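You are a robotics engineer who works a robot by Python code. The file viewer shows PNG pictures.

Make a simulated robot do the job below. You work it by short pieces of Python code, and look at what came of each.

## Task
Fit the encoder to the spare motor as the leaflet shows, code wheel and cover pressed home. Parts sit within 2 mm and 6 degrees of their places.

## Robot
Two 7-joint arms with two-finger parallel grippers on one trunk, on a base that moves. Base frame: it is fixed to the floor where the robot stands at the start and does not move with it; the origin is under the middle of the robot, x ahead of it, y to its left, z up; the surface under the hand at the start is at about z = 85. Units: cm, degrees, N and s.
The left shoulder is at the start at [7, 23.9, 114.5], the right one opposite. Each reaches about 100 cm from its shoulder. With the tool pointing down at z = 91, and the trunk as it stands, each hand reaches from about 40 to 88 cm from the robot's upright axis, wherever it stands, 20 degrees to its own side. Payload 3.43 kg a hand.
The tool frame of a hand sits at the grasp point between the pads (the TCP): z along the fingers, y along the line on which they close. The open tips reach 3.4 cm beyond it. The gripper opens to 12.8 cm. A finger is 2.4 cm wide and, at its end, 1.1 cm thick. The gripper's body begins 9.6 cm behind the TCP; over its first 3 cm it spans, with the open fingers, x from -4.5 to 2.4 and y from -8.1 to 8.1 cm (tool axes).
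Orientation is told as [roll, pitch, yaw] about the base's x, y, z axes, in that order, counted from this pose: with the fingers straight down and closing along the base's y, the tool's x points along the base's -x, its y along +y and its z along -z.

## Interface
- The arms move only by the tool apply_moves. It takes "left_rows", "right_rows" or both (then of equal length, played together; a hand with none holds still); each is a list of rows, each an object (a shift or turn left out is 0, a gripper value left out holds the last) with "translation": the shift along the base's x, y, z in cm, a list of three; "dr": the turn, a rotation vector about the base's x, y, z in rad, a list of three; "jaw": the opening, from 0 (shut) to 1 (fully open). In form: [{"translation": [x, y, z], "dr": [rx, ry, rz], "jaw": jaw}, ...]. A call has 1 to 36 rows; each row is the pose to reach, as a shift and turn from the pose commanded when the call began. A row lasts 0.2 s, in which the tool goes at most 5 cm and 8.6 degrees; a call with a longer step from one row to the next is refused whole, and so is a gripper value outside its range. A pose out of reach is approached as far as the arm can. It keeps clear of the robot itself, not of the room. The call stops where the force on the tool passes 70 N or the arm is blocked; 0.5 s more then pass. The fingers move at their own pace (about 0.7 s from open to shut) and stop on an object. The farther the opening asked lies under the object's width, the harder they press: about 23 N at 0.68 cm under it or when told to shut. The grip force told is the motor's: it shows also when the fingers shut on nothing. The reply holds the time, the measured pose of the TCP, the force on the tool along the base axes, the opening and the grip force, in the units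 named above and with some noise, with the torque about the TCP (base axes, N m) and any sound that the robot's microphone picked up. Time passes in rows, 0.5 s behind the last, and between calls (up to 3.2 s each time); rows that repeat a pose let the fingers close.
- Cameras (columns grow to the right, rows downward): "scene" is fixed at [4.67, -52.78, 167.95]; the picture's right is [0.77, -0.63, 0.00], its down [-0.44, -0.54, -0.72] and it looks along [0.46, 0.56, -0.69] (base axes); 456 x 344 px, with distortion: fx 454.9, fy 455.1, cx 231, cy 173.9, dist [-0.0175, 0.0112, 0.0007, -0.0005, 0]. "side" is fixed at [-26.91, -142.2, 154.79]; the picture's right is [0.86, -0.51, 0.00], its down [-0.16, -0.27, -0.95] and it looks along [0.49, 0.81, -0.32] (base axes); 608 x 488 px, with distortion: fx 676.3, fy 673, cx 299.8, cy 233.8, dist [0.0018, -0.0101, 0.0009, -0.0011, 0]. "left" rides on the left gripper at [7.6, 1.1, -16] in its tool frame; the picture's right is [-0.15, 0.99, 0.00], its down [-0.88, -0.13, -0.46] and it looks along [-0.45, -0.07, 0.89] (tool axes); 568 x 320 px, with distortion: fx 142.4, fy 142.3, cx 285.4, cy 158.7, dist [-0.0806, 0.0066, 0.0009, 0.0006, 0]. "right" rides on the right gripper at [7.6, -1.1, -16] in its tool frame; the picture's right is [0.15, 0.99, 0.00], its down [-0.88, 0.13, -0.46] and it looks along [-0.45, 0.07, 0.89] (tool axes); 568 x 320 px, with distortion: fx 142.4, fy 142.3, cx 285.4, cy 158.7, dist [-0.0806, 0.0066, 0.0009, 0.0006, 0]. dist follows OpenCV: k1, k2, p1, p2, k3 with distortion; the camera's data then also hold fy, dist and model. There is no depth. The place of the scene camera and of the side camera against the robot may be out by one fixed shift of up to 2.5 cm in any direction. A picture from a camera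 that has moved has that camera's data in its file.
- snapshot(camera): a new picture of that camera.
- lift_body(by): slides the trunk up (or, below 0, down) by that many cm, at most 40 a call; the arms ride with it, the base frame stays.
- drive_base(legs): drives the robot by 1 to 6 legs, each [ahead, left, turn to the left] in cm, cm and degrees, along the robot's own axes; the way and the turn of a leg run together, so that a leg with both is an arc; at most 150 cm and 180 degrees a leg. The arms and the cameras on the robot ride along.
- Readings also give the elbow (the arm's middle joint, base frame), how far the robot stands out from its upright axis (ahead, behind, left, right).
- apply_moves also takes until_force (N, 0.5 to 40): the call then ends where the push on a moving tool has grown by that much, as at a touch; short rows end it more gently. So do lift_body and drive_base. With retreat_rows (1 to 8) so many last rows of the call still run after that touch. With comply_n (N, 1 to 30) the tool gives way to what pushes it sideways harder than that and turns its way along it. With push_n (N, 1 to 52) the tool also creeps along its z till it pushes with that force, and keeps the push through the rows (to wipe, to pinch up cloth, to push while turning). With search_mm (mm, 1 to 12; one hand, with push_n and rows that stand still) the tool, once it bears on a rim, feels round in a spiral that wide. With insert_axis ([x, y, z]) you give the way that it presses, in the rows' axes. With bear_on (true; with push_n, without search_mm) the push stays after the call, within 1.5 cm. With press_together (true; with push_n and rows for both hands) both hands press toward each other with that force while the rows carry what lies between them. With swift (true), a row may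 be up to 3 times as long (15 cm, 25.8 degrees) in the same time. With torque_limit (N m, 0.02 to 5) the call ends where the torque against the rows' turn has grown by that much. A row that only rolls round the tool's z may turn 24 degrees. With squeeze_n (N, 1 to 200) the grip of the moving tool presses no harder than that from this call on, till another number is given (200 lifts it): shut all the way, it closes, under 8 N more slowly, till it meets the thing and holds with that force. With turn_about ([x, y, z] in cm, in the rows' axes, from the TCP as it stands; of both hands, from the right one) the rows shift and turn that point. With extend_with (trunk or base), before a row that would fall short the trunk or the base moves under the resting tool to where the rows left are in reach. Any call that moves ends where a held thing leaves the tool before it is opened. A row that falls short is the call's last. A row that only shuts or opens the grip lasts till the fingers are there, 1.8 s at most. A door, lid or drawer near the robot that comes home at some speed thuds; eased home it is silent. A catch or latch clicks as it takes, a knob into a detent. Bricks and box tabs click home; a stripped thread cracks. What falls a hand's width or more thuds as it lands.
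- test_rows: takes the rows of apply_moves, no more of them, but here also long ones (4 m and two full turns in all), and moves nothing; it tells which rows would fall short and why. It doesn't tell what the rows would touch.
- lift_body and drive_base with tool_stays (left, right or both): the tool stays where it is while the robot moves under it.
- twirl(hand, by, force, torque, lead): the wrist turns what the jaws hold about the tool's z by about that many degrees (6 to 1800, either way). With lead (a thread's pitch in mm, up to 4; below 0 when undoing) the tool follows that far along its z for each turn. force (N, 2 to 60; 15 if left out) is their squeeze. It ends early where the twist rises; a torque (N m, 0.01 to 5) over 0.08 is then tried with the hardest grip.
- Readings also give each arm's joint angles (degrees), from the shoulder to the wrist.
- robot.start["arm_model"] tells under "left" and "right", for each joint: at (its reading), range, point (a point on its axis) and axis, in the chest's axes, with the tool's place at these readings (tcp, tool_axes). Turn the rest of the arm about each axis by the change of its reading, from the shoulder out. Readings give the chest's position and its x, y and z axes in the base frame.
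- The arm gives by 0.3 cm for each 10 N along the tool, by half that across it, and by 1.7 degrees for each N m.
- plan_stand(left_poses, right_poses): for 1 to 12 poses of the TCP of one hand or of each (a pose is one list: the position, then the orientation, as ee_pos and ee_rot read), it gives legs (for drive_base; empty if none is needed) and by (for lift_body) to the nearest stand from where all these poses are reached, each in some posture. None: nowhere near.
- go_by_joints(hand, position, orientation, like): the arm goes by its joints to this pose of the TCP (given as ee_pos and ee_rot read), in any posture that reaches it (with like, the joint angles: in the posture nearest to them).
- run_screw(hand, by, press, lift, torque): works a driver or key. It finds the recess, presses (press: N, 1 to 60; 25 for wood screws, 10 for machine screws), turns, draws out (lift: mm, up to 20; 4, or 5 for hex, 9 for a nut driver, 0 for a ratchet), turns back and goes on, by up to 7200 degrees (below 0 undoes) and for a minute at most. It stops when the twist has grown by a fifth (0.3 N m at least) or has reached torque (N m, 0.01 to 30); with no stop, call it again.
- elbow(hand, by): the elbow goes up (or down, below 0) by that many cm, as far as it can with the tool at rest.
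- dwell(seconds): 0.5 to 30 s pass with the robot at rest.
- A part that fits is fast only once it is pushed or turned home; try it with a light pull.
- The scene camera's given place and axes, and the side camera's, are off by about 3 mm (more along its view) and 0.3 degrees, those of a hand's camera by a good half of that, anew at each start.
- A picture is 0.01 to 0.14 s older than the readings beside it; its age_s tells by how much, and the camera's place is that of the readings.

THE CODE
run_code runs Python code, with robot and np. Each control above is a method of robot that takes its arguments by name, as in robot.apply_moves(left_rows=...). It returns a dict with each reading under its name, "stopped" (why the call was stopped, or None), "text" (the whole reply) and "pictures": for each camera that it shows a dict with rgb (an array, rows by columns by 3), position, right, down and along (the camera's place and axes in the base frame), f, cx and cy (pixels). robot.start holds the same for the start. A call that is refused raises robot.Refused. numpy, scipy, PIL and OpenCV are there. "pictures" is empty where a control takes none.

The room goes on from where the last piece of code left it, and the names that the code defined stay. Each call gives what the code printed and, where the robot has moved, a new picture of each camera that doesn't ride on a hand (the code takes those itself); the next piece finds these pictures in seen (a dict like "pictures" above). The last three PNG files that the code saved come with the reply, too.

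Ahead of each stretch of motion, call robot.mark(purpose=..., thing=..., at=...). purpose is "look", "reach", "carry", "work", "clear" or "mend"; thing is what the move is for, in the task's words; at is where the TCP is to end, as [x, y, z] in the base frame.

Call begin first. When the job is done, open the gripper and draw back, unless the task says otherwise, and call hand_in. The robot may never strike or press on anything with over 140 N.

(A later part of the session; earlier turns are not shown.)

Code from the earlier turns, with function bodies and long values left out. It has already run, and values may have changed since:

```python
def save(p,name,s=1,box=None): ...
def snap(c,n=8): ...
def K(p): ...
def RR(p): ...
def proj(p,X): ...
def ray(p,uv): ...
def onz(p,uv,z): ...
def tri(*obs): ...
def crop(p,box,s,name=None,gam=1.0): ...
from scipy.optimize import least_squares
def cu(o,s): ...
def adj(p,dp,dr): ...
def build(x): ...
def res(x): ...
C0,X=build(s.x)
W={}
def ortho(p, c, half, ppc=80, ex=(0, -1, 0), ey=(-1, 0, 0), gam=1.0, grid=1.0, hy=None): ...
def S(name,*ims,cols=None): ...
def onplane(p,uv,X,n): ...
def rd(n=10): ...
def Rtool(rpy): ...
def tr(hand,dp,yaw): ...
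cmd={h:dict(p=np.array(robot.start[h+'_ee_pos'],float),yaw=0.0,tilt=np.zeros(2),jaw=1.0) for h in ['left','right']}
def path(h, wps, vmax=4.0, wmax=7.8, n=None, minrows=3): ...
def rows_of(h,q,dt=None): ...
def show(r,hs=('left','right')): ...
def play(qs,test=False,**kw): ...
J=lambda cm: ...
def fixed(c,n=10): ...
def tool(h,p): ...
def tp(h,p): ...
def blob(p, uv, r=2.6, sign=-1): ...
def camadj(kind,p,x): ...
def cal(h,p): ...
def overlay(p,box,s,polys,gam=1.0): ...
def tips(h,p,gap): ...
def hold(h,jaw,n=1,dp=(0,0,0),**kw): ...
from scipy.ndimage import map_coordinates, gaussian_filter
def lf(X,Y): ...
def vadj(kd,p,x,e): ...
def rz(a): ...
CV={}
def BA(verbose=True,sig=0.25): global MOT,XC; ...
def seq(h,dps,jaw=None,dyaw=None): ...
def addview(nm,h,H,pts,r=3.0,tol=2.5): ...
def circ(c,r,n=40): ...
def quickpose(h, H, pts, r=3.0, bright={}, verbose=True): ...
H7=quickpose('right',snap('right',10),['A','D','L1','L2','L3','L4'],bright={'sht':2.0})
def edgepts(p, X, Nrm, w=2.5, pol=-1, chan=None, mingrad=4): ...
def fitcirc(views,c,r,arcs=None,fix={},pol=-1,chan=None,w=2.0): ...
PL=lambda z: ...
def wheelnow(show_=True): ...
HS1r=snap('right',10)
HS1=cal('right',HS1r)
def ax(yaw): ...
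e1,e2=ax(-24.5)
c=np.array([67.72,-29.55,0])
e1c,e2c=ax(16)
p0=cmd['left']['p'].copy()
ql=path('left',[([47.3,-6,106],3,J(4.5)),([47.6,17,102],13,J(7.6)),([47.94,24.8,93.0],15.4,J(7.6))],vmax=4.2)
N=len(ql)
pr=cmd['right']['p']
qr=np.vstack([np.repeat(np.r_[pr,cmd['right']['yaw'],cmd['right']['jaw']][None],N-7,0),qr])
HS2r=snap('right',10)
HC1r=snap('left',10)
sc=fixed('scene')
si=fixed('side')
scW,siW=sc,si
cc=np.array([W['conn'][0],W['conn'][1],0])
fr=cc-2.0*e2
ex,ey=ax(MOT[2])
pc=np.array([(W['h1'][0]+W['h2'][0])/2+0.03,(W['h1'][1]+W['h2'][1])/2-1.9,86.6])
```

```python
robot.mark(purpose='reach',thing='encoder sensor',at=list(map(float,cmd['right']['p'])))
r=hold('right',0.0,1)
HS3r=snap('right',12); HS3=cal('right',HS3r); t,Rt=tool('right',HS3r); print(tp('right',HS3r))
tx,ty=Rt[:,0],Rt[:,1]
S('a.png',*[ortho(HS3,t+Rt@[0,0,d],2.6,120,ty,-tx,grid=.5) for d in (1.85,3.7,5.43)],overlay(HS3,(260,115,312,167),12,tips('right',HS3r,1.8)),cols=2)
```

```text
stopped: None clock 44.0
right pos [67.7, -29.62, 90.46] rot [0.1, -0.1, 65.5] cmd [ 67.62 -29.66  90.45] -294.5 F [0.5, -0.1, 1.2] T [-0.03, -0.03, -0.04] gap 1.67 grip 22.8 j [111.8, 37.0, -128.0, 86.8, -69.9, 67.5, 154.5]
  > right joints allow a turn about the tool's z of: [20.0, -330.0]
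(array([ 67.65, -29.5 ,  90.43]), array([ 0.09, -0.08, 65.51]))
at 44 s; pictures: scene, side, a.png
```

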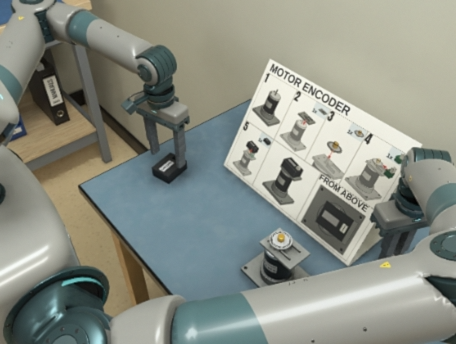

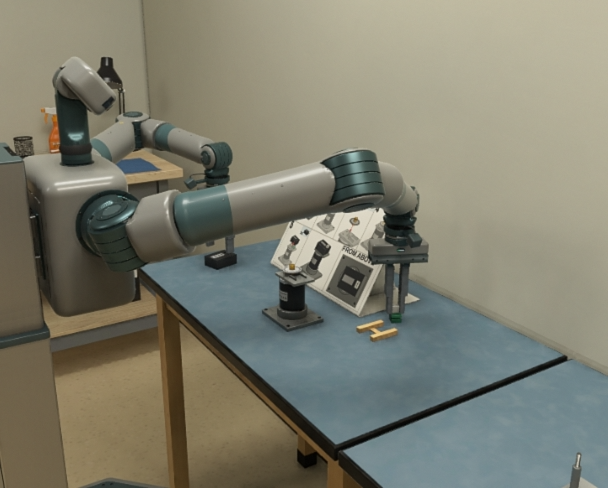

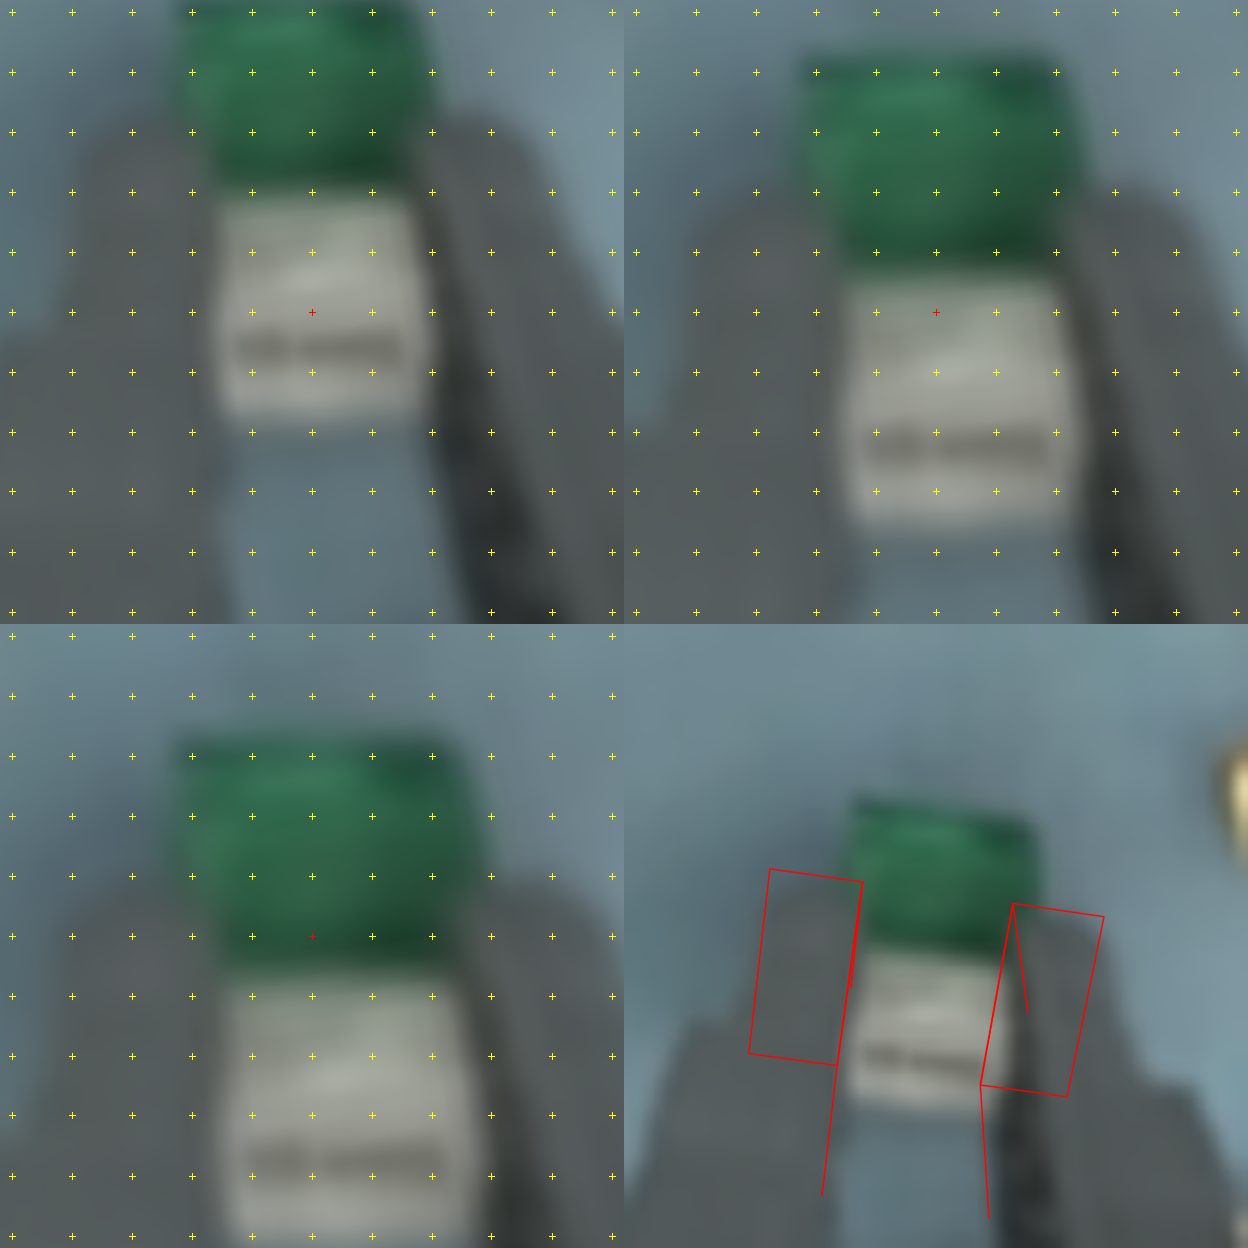

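```python
p0=cmd['right']['p'].copy()
goal=np.array([47.68,-20.72,102.15])
q=path('right',[(p0+[-0.3,-0.4,5],-292,0),([64.0,-31.3,103],-272,0),([56,-29,106],-190,0),([48.6,-22.6,104.6],-105,0),(goal,-89.04,0)],wmax=8.2)
print(len(q)); play({'right':q},test=True)
robot.mark(purpose='carry',thing='encoder sensor',at=[47.68,-20.7,101.3])
r=play({'right':q})
HS4r=snap('right',12); HS4=quickpose('right',HS4r,['A','D','L1','L2','L3','L4'])
sc=fixed('scene');si=fixed('side')
def sbox(t,Rt):
    o=[]
    for z in (5.43,3.68): o.append((t+np.array([[1.68,1.19,z],[1.68,-1.11,z],[-.8,-1.11,z],[-.8,1.19,z],[1.68,1.19,z]])@Rt.T,(255,0,0)))
    return o
def rails(z=96.3):
    o=np.array([MOT[0],MOT[1],z]);R=rz(MOT[2])
    return [(o+np.array([[s*1.23,-1.4,0],[s*1.23,-3.9,0],[s*1.53,-3.9,0],[s*1.53,-1.1,0]])@R.T,(0,255,255)) for s in(1,-1)]
pol=sbox(HS4['tcp'],HS4['Rt'])+rails()+[(PL(95.85),(0,255,0)),(circ([MOT[0],MOT[1],97.08],2.3),(255,255,0))]
S('a.png',overlay(HS4,(255,85,325,165),10,pol),crop(HS4,(255,85,325,165),10))
S('b.png',overlay(sc,(260,220,315,275),12,pol),overlay(si,(272,250,327,305),12,pol))
```

```text
30
every row is in reach
stopped: None clock 50.5
right pos [47.68, -20.79, 102.16] rot [-0.4, 0.0, -89.3] cmd [ 47.68 -20.72 102.15] -89.0 F [0.1, -0.3, -0.5] T [-0.04, 0.02, 0.01] gap 1.67 grip 23.4 j [114.8, 46.2, -101.3, 124.6, -72.0, 86.2, -14.6]
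  > right joints allow a turn about the tool's z of: [200.0, -160.0]
tcp [ 47.66 -20.65 102.08] rpy [ -0.52   0.02 -89.31] {'A': [-0.0, 0.0], 'D': [0.1, -0.0], 'L1': [-0.1, -0.0], 'L2': [-0.1, 0.0], 'L3': [0.0, 0.0], 'L4': [0.2, -0.1]}
at 51 s; pictures: scene, side, a.png, b.png
```

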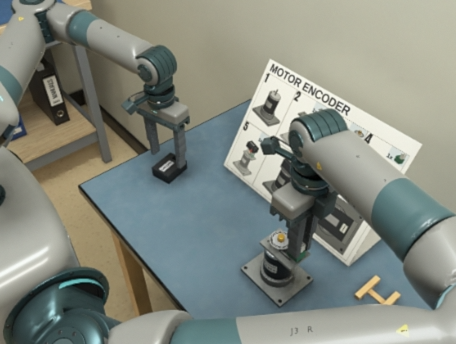

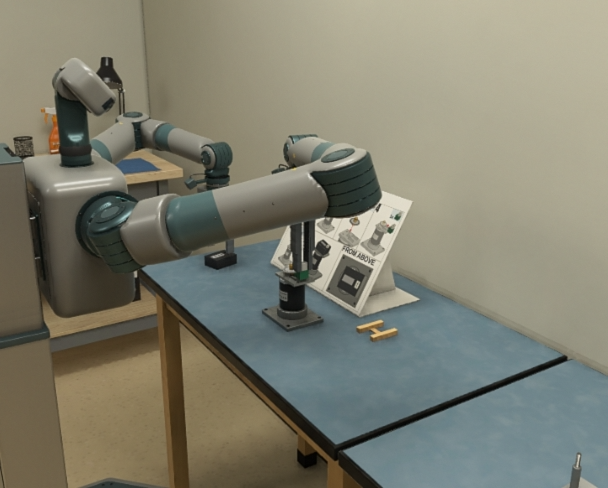

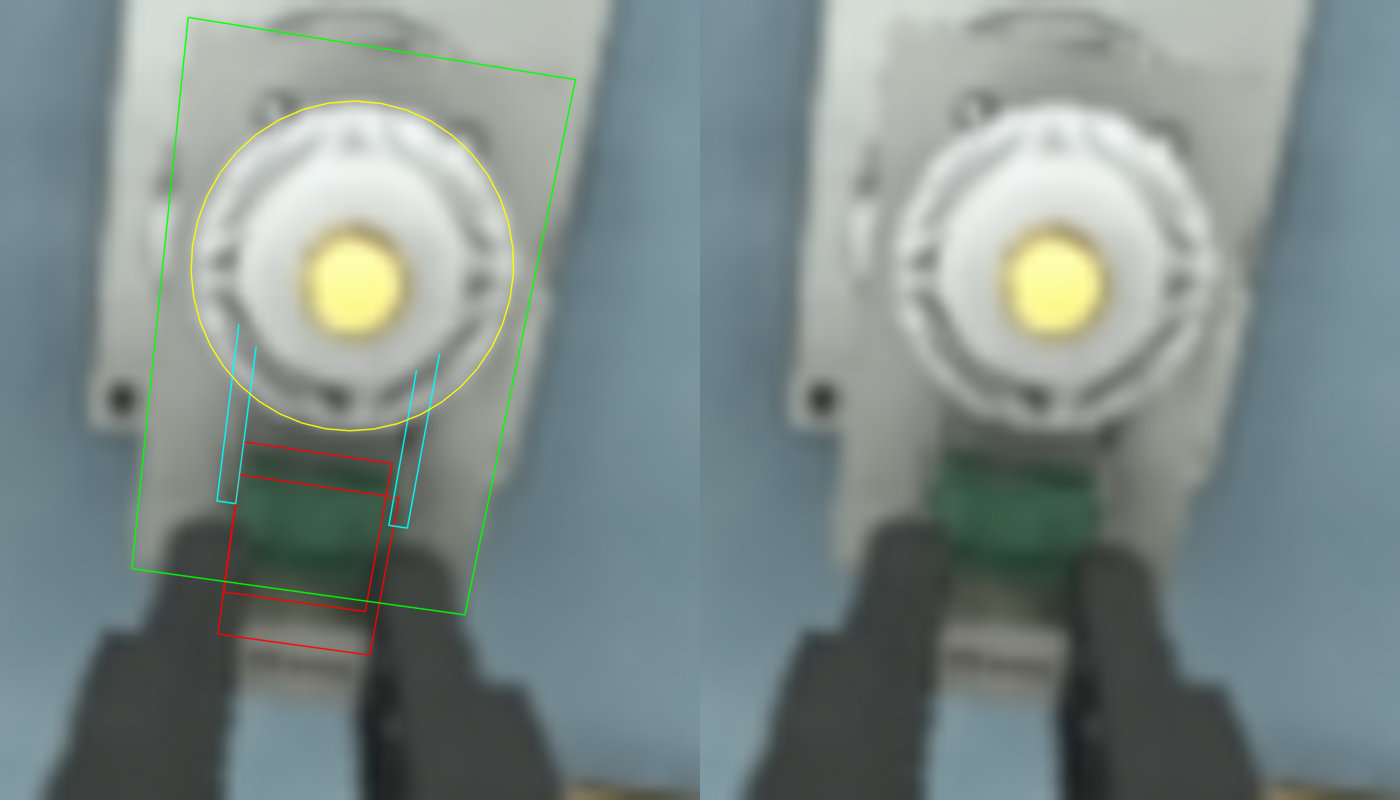

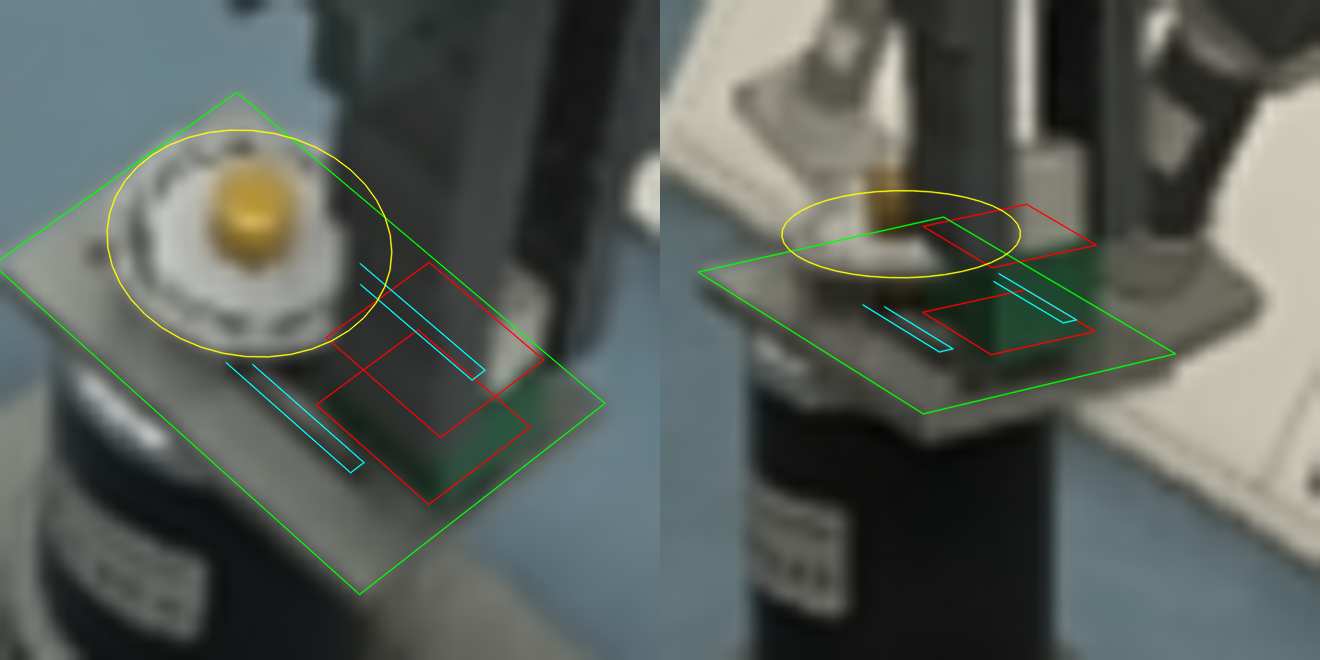

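```python
def fitrect(views,x0,z,dims,fix={},pol=0,sides=None,w=1.5):
    # x=(cx,cy,yaw,dz); dims=(xmin,xmax,ymin,ymax) in the part's frame
    x=np.r_[x0,0.]; a,b,c_,d=dims; s=np.linspace(.1,.9,25)
    SD={'-x':(np.c_[a+0*s,c_+(d-c_)*s,0*s],[-1,0,0]),'+x':(np.c_[b+0*s,c_+(d-c_)*s,0*s],[1,0,0]),'-y':(np.c_[a+(b-a)*s,c_+0*s,0*s],[0,-1,0]),'+y':(np.c_[a+(b-a)*s,d+0*s,0*s],[0,1,0])}
    T=lambda x,L:np.array([x[0],x[1],z+x[3]])+L@rz(x[2]).T
    for it in range(3):
        E=[]
        for i,p in enumerate(views):
            for k in (sides[i] if sides else SD):
                L,n=SD[k]; e,nn,ok=edgepts(p,T(x,L),np.tile(rz(x[2])@n,(len(L),1)),w,pol); E.append((p,L[ok],e[ok],nn[ok],k))
        res=lambda x:np.concatenate([((proj(p,T(x,L))-e)*nn).sum(1) for p,L,e,nn,k in E]+[[100*(x[k]-v) for k,v in fix.items()]])
        s_=least_squares(res,x,loss='soft_l1',f_scale=.25); x=s_.x
    return x,np.std(s_.fun),[(k,len(L),round(float(np.mean(((proj(p,T(x,L))-e)*nn).sum(1))),2) if len(L) else 0) for p,L,e,nn,k in E]
print('plate',fitrect([scW],MOT[:3],95.87,(-2.8,2.8,-5.4,3.0),fix={3:0},pol=-1))
sc_=HS4['tcp']+HS4['Rt']@[0.44,0.04,5.43]; print('sensor foot centre',sc_,rz(MOT[2]).T@(sc_-[MOT[0],MOT[1],0]))
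robot.mark(purpose='work',thing='encoder sensor',at=[47.68,-19.25,101.3])
zs=[-0.12,-0.28,-0.42,-0.54,-0.64,-0.72,-0.8,-0.88,-0.96,-1.04,-1.12]
r=play({'right':seq('right',[[0.05,0,z] for z in zs],dyaw=[0.2]*len(zs))},until_force=2.5)
def sensnow():
    global HS,sc,si
    HS=quickpose('right',snap('right',12),['A','B','D','L1','L2','L3','L4'])
    sc=fixed('scene');si=fixed('side')
    s_=HS['tcp']+HS['Rt']@[1.68,0.04,5.43]; print('sensor front foot',s_,rz(MOT[2]).T@(s_-[MOT[0],MOT[1],0]))
    pol=sbox(HS['tcp'],HS['Rt'])+rails()+[(PL(95.85),(0,255,0))]
    S('a.png',overlay(HS,(255,90,325,170),10,pol),crop(HS,(255,90,325,170),10))
    S('b.png',overlay(sc,(260,220,315,275),11,pol),overlay(si,(272,250,327,305),11,pol),crop(sc,(260,220,315,275),11),crop(si,(272,250,327,305),11),cols=2)
sensnow()
```

```text
plate (array([ 47.71, -16.18,   0.36,   0.  ]), np.float64(0.2952705602540216), [('-x', 25, -0.14), ('+x', 24, -0.27), ('-y', 25, -0.01), ('+y', 25, 0.03)])
sensor foot centre [ 47.64 -20.21  96.65] [-0.08 -4.04 96.65]
stopped: stopped in row 4 (right hand): the force on the tool changed by as much as was asked; the commanded pose now lies on the row's line, as far along as the tool got clock 51.8
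right pos [47.69, -20.84, 102.14] rot [-0.5, -0.1, -88.8] cmd [ 47.69 -20.84 102.14] -88.8 F [0.7, 0.3, 0.1] T [0.02, 0.03, 0.0] gap 1.67 grip 22.8 j [114.6, 46.3, -101.2, 124.6, -71.9, 86.4, -15.1]
  > right joints allow a turn about the tool's z of: [200.0, -160.0]
  > stopped in row 4 (right hand): the force on the tool changed by as much as was asked; the commanded pose now lies on the row's line, as far along as the tool got
tcp [ 47.65 -20.68 102.01] rpy [ -0.54  -0.04 -88.81] {'A': [0.0, -0.1], 'B': [0.0, 0.1], 'D': [-0.0, -0.0], 'L1': [-0.1, 0.0], 'L2': [-0.1, -0.0], 'L3': [0.0, 0.0], 'L4': [0.2, -0.1]}
sensor front foot [ 47.61 -19.    96.58] [-0.09 -2.83 96.58]
at 52 s; pictures: scene, side, a.png, b.png
```

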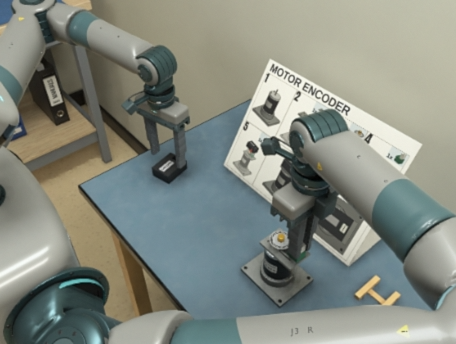

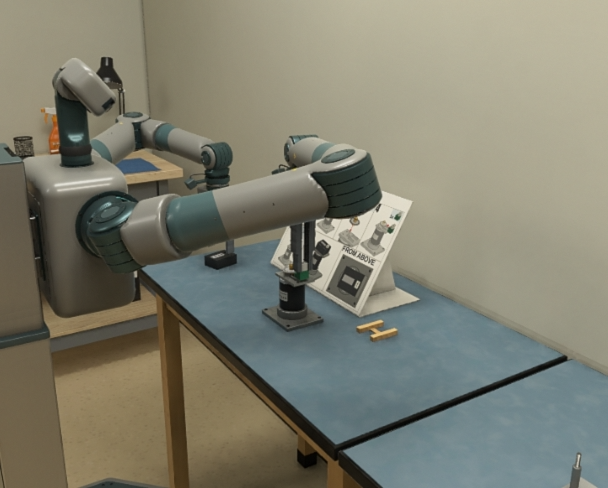

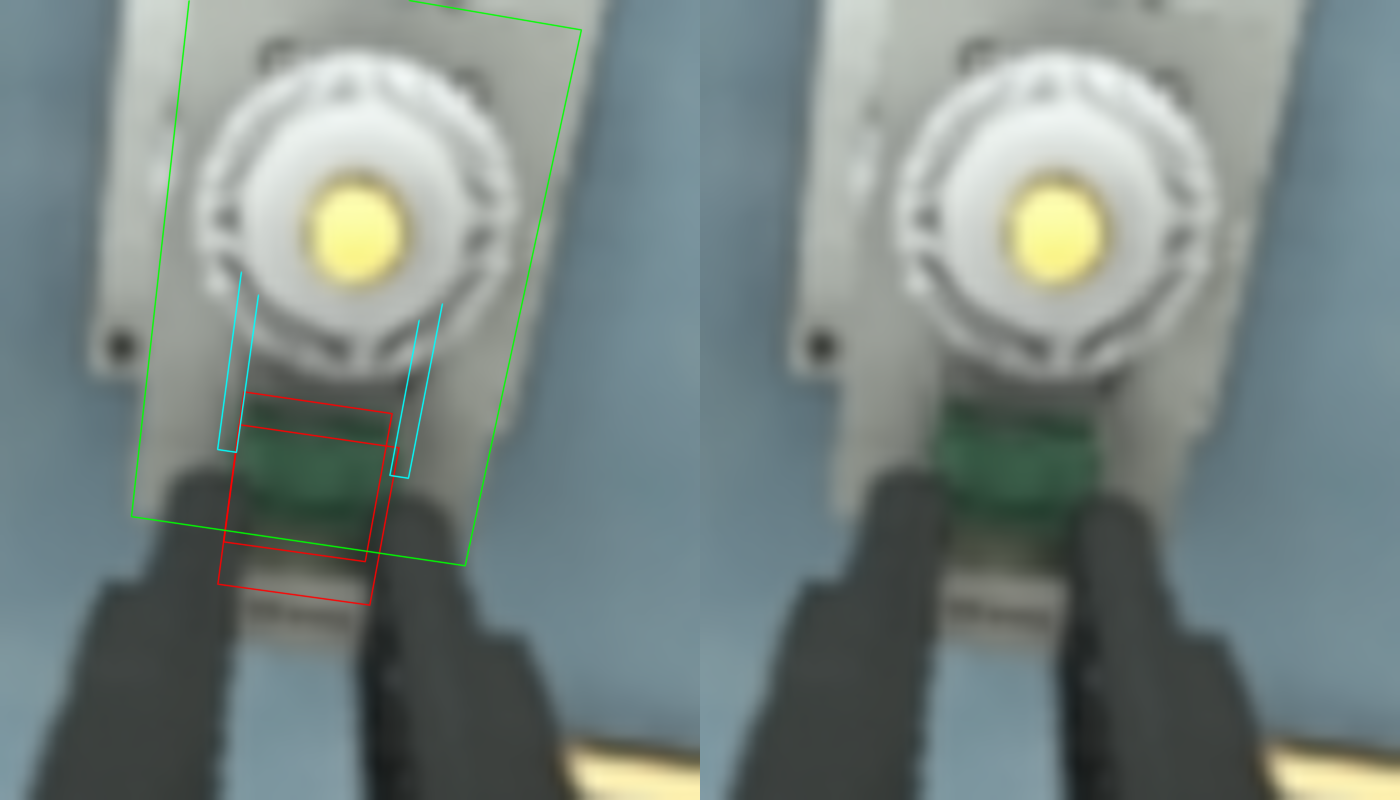

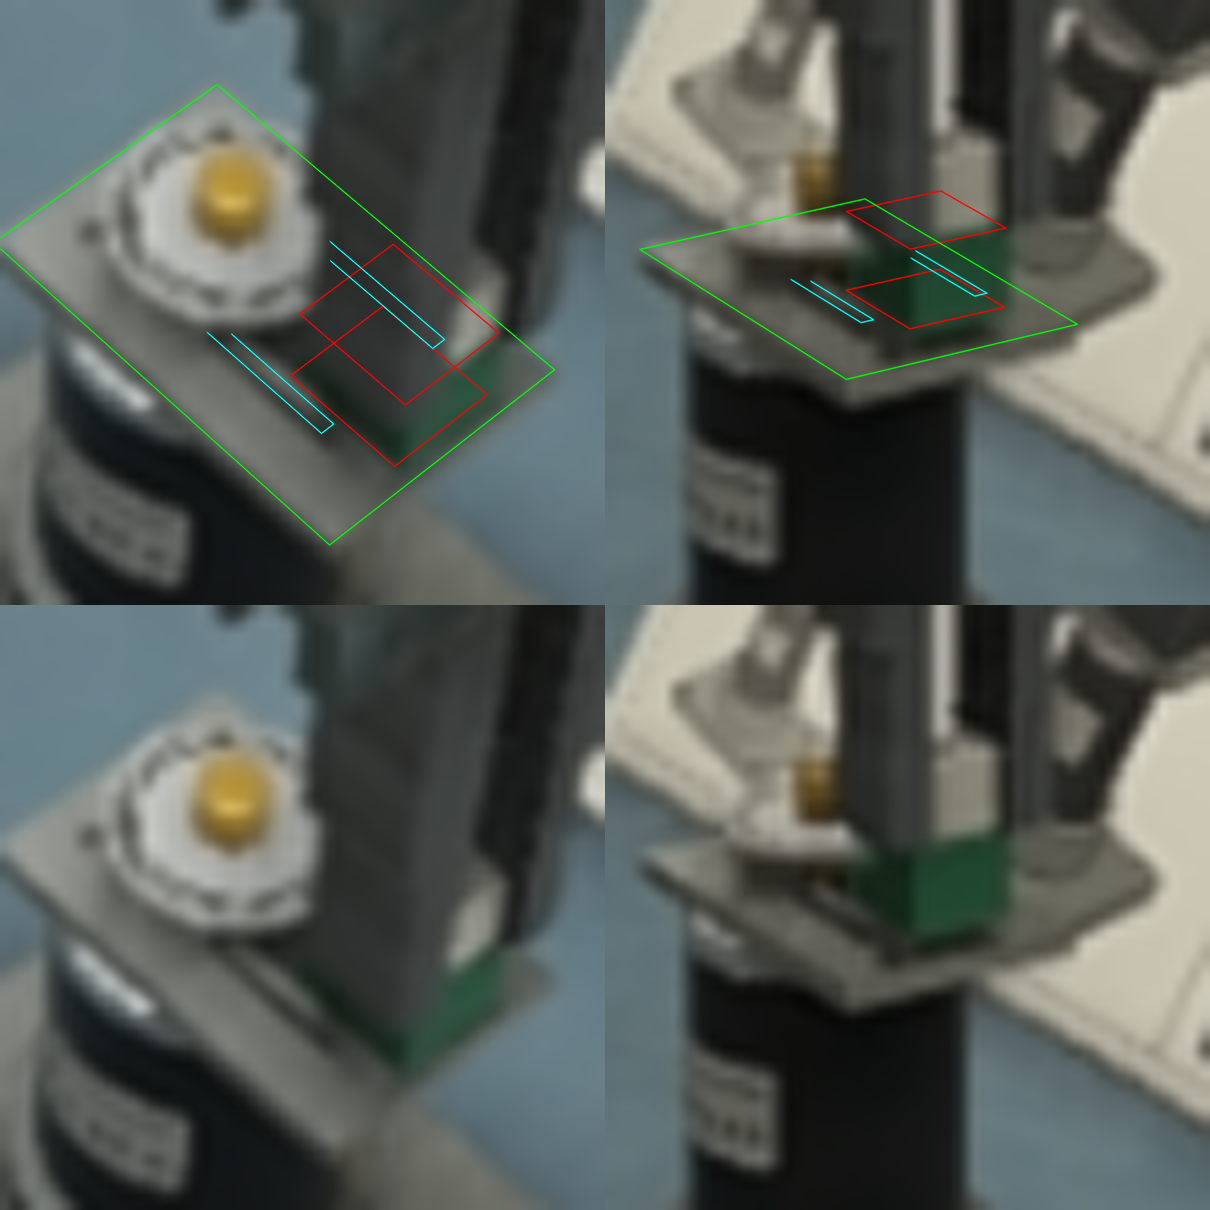

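```python
HSx=dict(HS); HSx['rgb']=snap('right',30)['rgb']
o=np.array([MOT[0],MOT[1],0.])
def prof(p,z,y0,y1,chan=None):
    xs=np.arange(-3.6,3.61,.02); ys=np.linspace(y0,y1,15)
    X=o+[0,0,z]+xs[None,:,None]*ex+ys[:,None,None]*ey; uv=proj(p,X)
    g=p['rgb'].mean(2) if chan is None else p['rgb']@np.array(chan,np.float32)
    return xs,map_coordinates(g,[uv[...,1],uv[...,0]],order=3).mean(0)
def peaks(xs,v,k=8):
    d=np.gradient(v,xs); i=[j for j in range(1,len(d)-1) if abs(d[j])>abs(d[j-1]) and abs(d[j])>=abs(d[j+1])]
    i=sorted(sorted(i,key=lambda j:-abs(d[j]))[:k]); return [(round(float(xs[j]),2),int(d[j])) for j in i]
print('green top',peaks(*prof(HSx,98.15,-2.95,-3.3),6), peaks(*prof(HSx,98.15,-2.95,-3.3,(-.5,1,-.5)),2))
print('green foot',peaks(*prof(HSx,96.4,-2.9,-3.05),6))
print('connector',peaks(*prof(HSx,100.05,-4.5,-5.2),4))
print('plate',peaks(*prof(HSx,95.87,-4.0,-4.5),6), peaks(*prof(HSx,95.87,-2.5,-3.0),8))
print('rails',peaks(*prof(HSx,96.3,-2.4,-2.8),10))
print('hub',fitcirc([HSx],[47.65,-16.17,98.3],.66,fix={2:98.3},chan=(.5,.5,-1)),'disc',fitcirc([HSx],[47.65,-16.17,97.08],2.3,fix={2:97.08}))
def enh(a): a=a.astype(np.float32); return np.clip((a-30)*1.9,0,255).astype(np.uint8)
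S('a.png',enh(ortho(HSx,o-3.2*ey+[0,0,96.35],3.2,110,ex,-ey,grid=.5)),enh(ortho(HSx,o-3.2*ey+[0,0,98.15],3.2,110,ex,-ey,grid=.5)))
S('b.png',enh(ortho(si,o-5.3*ey+[0,0,96.85],3.2,110,ex,(0,0,-1),grid=.5)),enh(ortho(sc,o-5.3*ey+[0,0,96.85],3.2,110,ex,(0,0,-1),grid=.5)))
```

```text
green top [(-2.64, 123), (-1.46, -104), (-1.3, -99), (1.18, 117), (1.66, 47), (2.4, -55)] [(-1.24, 48), (1.14, -45)]
green foot [(-3.32, -55), (-2.82, 111), (-1.66, -58), (-1.28, -175), (1.18, 94), (2.74, -72)]
connector [(-2.8, -158), (-0.88, 202), (0.88, -243), (3.24, 127)]
plate [(-2.86, 86), (-1.8, -64), (-1.34, -79), (-0.8, -27), (1.48, 73), (2.04, 56)] [(-3.42, -235), (-3.06, 193), (-1.34, -140), (-0.88, -39), (1.52, 95), (1.96, 50), (3.04, -113), (3.42, 43)]
rails [(-3.38, -262), (-3.02, 221), (-1.34, -144), (-0.88, -42), (-0.46, 34), (1.08, -39), (1.46, 105), (1.9, 53), (2.98, -116), (3.34, 45)]
hub (array([ 47.62, -16.11,  98.3 ,   0.67]), np.float64(0.12252068553292336), [60]) disc (array([ 47.66, -16.19,  97.08,   2.27]), np.float64(0.13546715031682902), [60])
at 52 s; pictures: a.png, b.png
```

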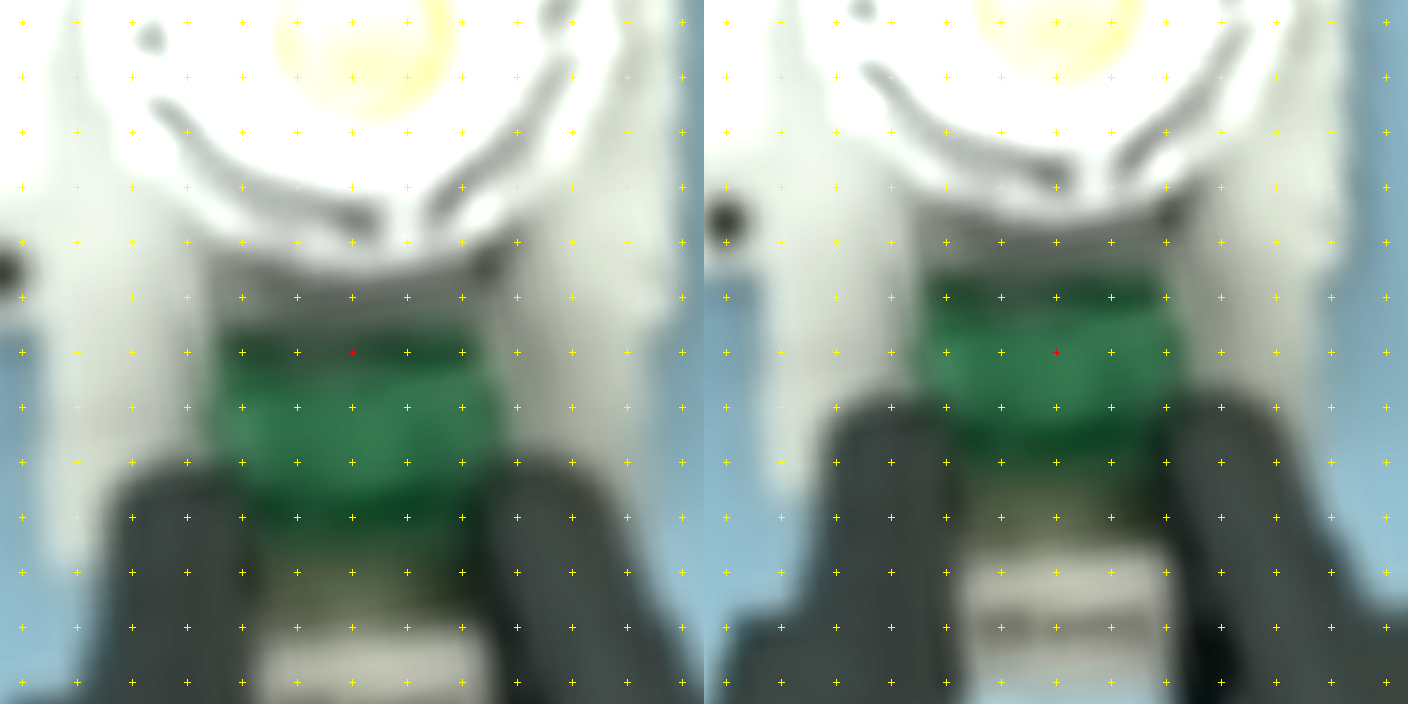

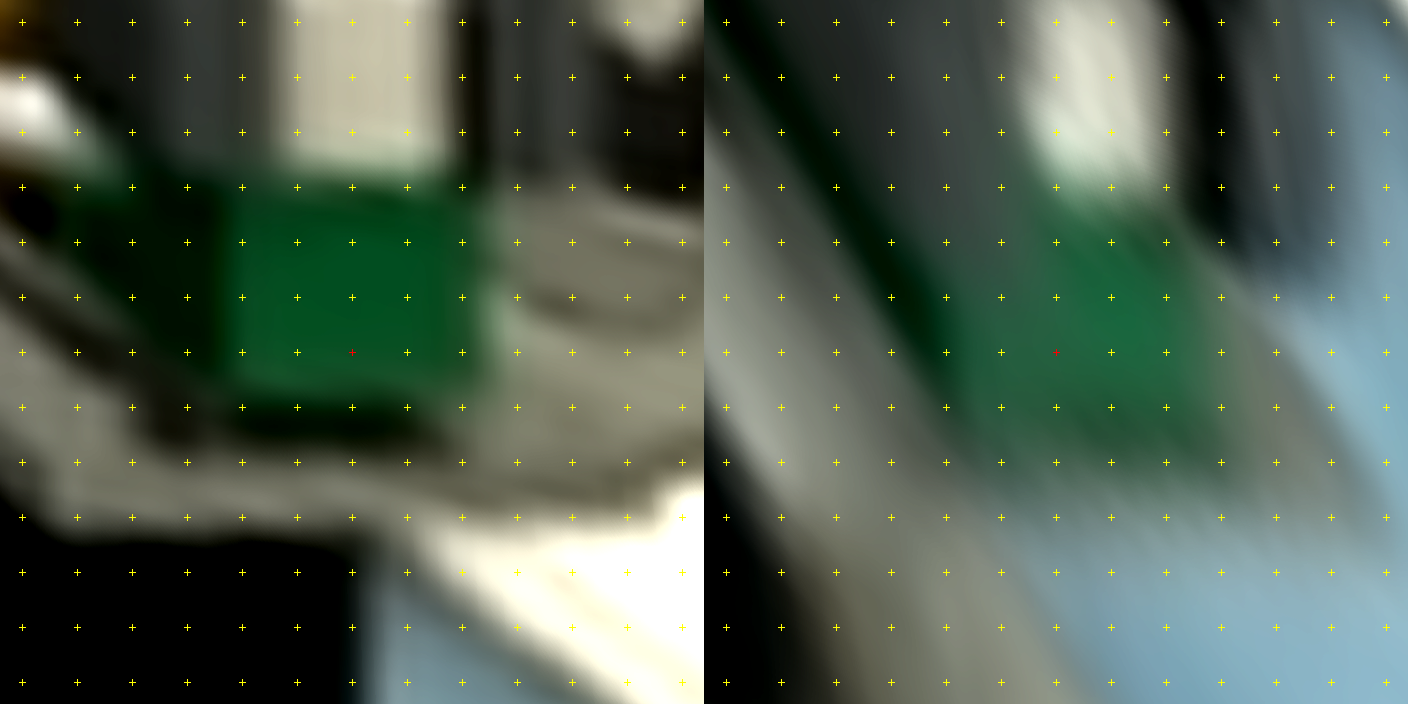

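```python
for y0,y1 in((-3.3,-3.7),(-3.7,-4.2),(-4.2,-4.8)):
    print(y0,'plate R-B',peaks(*prof(HSx,95.87,y0,y1,(1,0,-1)),4),'grey',peaks(*prof(HSx,95.87,y0,y1),6))
for y0,y1 in((2.0,2.6),(1.0,1.6),(-1.5,-2.2)):
    print(y0,'grey',peaks(*prof(HSx,95.87,y0,y1),10))
for nm,H in(('H7',H7),):
    for y0,y1 in((-3.8,-4.3),(-4.3,-5.0),(1.5,2.6)):
        print(nm,y0,'R-B',peaks(*prof(H,95.87,y0,y1,(1,0,-1)),4),'grey',peaks(*prof(H,95.87,y0,y1),6))
# rails against the plate's edges when it lay on the slats
import matplotlib; matplotlib.use('Agg'); import matplotlib.pyplot as plt
fig,axs=plt.subplots(3,1,figsize=(14,12))
for nm in('H1','H2','H3'):
    p=CV[nm]; f=fitrect([p],[59.92,-31.82,.9],86.6,(-2.8,2.8,-5.4,3.0),fix={3:0},pol=-1); print(nm,f)
    ex_,ey_=ax(f[0][2]); xs=np.arange(-3.3,3.31,.02); ys=np.linspace(-1.9,-3.6,30)
    X=np.array([f[0][0],f[0][1],87.0])+xs[None,:,None]*ex_+ys[:,None,None]*ey_; uv=proj(p,X)
    axs[0].plot(xs,map_coordinates(p['rgb'].mean(2),[uv[...,1],uv[...,0]],order=3).mean(0),label=nm)
axs[0].legend();axs[0].set_ylim(100,190)
axs[1].plot(*prof(HSx,96.3,-2.45,-2.75),label='z96.3 gap');axs[1].plot(*prof(HSx,96.3,-3.0,-3.3),label='z96.3 foot');axs[1].legend()
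axs[2].plot(*prof(scW,95.87,-2.8,-3.6),label='scene');axs[2].plot(*prof(scW,95.87,-4.4,-5),label='scene tail');axs[2].legend()
for a in axs: a.grid(); a.set_xticks(np.arange(-3.4,3.5,.2)); a.tick_params(labelsize=7)
plt.tight_layout();plt.savefig('a.png',dpi=100)
```

```text
-3.3 plate R-B [(-2.86, 53), (-1.26, -21), (1.28, 25), (2.82, -56)] grey [(-2.84, 144), (-1.6, -81), (-1.24, -151), (1.3, 94), (1.96, 48), (2.76, -74)]
-3.7 plate R-B [(-2.86, 58), (-1.28, -28), (1.38, 30), (2.76, -55)] grey [(-2.82, 101), (-1.36, -93), (-0.82, -27), (1.44, 105), (1.98, 43), (2.8, -41)]
-4.2 plate R-B [(-2.88, 61), (-1.0, -14), (1.24, 17), (2.78, -56)] grey [(-2.88, 85), (-2.16, -117), (-1.32, -42), (0.48, -20), (1.5, 43), (2.4, 86)]
2.0 grey [(-2.78, -82), (-1.68, -79), (-1.2, 29), (-0.74, 38), (0.18, 29), (0.6, -51), (1.08, -64), (1.66, 45), (3.04, -227), (3.36, 56)]
1.0 grey [(-2.92, -76), (-1.92, 105), (-0.94, 71), (-0.26, 35), (0.22, -21), (0.66, -28), (1.1, -47), (1.98, -97), (3.04, -220), (3.38, 62)]
-1.5 grey [(-2.02, 21), (-1.64, -31), (-0.06, -22), (0.32, 81), (0.74, -125), (1.1, 55), (1.38, -46), (1.74, 35), (3.02, -152), (3.4, 43)]
H7 -3.8 R-B [(-3.22, -53), (-2.74, 65), (2.78, -75), (3.56, 54)] grey [(-3.12, 223), (-2.76, -65), (1.18, -42), (1.42, 63), (1.64, -39), (2.82, 79)]
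H7 -4.3 R-B [(-3.28, -56), (-2.76, 75), (-1.32, 3), (2.78, -77)] grey [(-3.26, 214), (-2.8, -44), (-1.14, -17), (1.68, -26), (2.14, 13), (2.82, 49)]
H7 1.5 R-B [(-2.76, 5), (-1.6, 4), (1.12, 4), (2.9, -71)] grey [(-3.56, 270), (-1.66, -101), (-1.14, 135), (1.1, -89), (1.7, 110), (2.82, -282)]
Traceback (most recent call last):
  File "code36", line 10, in <module>
    import matplotlib; matplotlib.use('Agg'); import matplotlib.pyplot as plt
    ^^^^^^^^^^^^^^^^^
ModuleNotFoundError: No module named 'matplotlib'
at 52 s; pictures: none, as the robot has not moved
```

```python
r=play({'right':seq('right',[[0,0,0]]*2)},push_n=4,search_mm=1.5)
sensnow()
```

```text
stopped: None clock 69.9
right pos [47.7, -20.95, 101.49] rot [0.2, 0.0, -88.7] cmd [ 47.7  -20.95 101.49] -88.8 F [2.5, 0.1, 5.0] T [0.08, -0.12, -0.1] gap 1.67 grip 23.5 j [111.0, 47.0, -97.4, 125.5, -74.1, 88.3, -13.9]
  > right joints allow a turn about the tool's z of: [190.0, -160.0]
  > the right tool went since the first touch: [-0.06, -0.07, -0.01]
tcp [ 47.6  -20.8  101.42] rpy [  0.02   0.07 -88.93] {'A': [0.2, -0.1], 'B': [-0.0, 0.1], 'D': [0.0, -0.1], 'L1': [-0.1, -0.0], 'L2': [-0.2, -0.0], 'L3': [0.1, 0.1], 'L4': [0.1, 0.0]}
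sensor front foot [ 47.61 -19.12  96.  ] [-0.09 -2.94 96.  ]
at 70 s; pictures: scene, side, a.png, b.png
```

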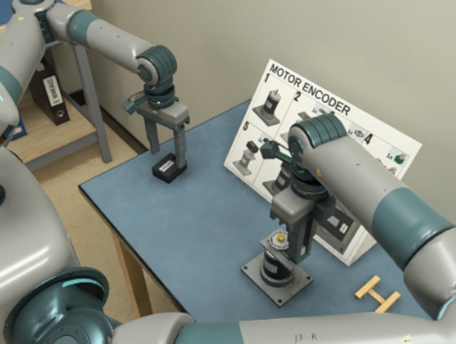

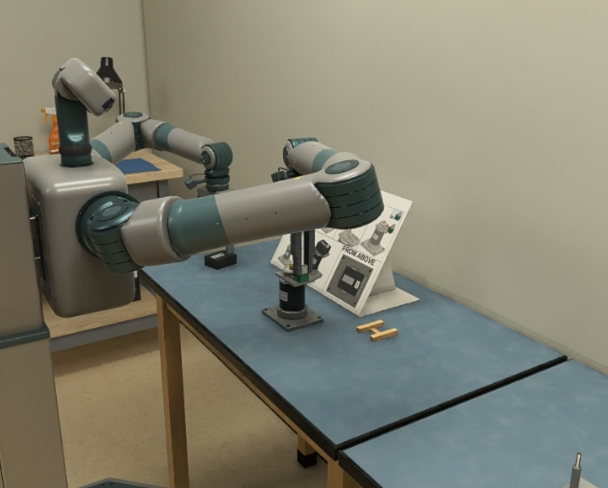

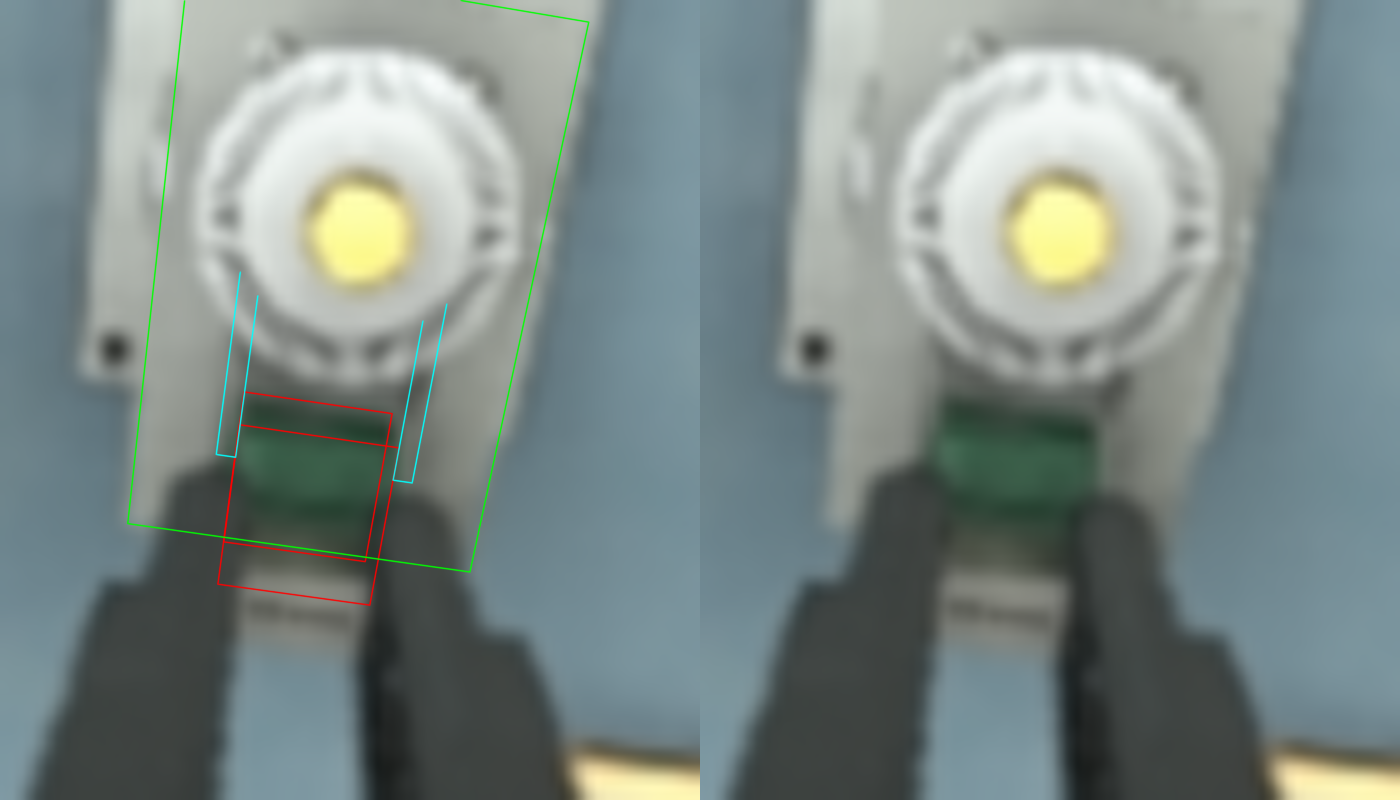

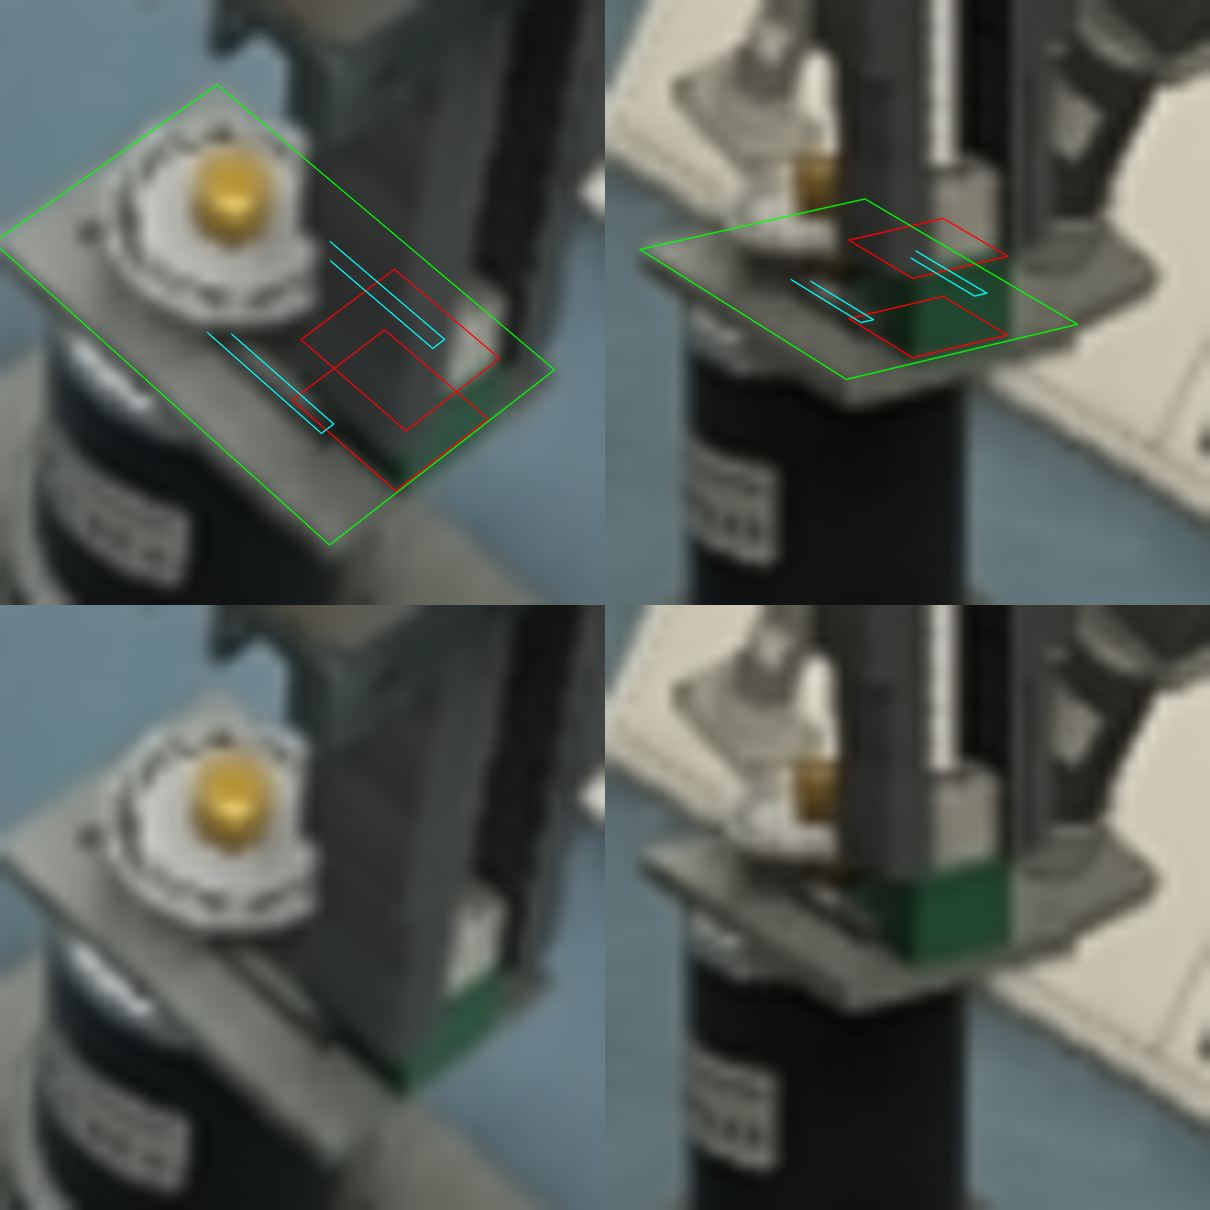

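```python
robot.mark(purpose='work',thing='encoder sensor',at=[47.65,-19.3,101.45])
r=play({'right':seq('right',[[0.05,0.08,0.06],[0.06,0.22,0.08],[0.06,0.36,0.08]])})
sensnow()
```

```text
stopped: None clock 70.8
right pos [47.58, -20.54, 101.49] rot [0.0, -0.2, -88.6] cmd [ 47.76 -20.59 101.57] -88.8 F [1.7, 0.0, -0.3] T [-0.05, -0.1, -0.06] gap 1.67 grip 23.6 j [111.0, 46.4, -97.4, 125.4, -73.9, 88.4, -13.7]
  > right joints allow a turn about the tool's z of: [190.0, -160.0]
tcp [ 47.54 -20.49 101.45] rpy [ -0.06  -0.27 -88.56] {'A': [0.0, 0.1], 'B': [0.0, 0.0], 'D': [-0.0, -0.0], 'L1': [-0.1, -0.0], 'L2': [-0.1, -0.1], 'L3': [0.0, 0.0], 'L4': [0.3, -0.0]}
sensor front foot [ 47.53 -18.83  96.01] [-0.17 -2.66 96.01]
at 71 s; pictures: scene, side, a.png, b.png
```

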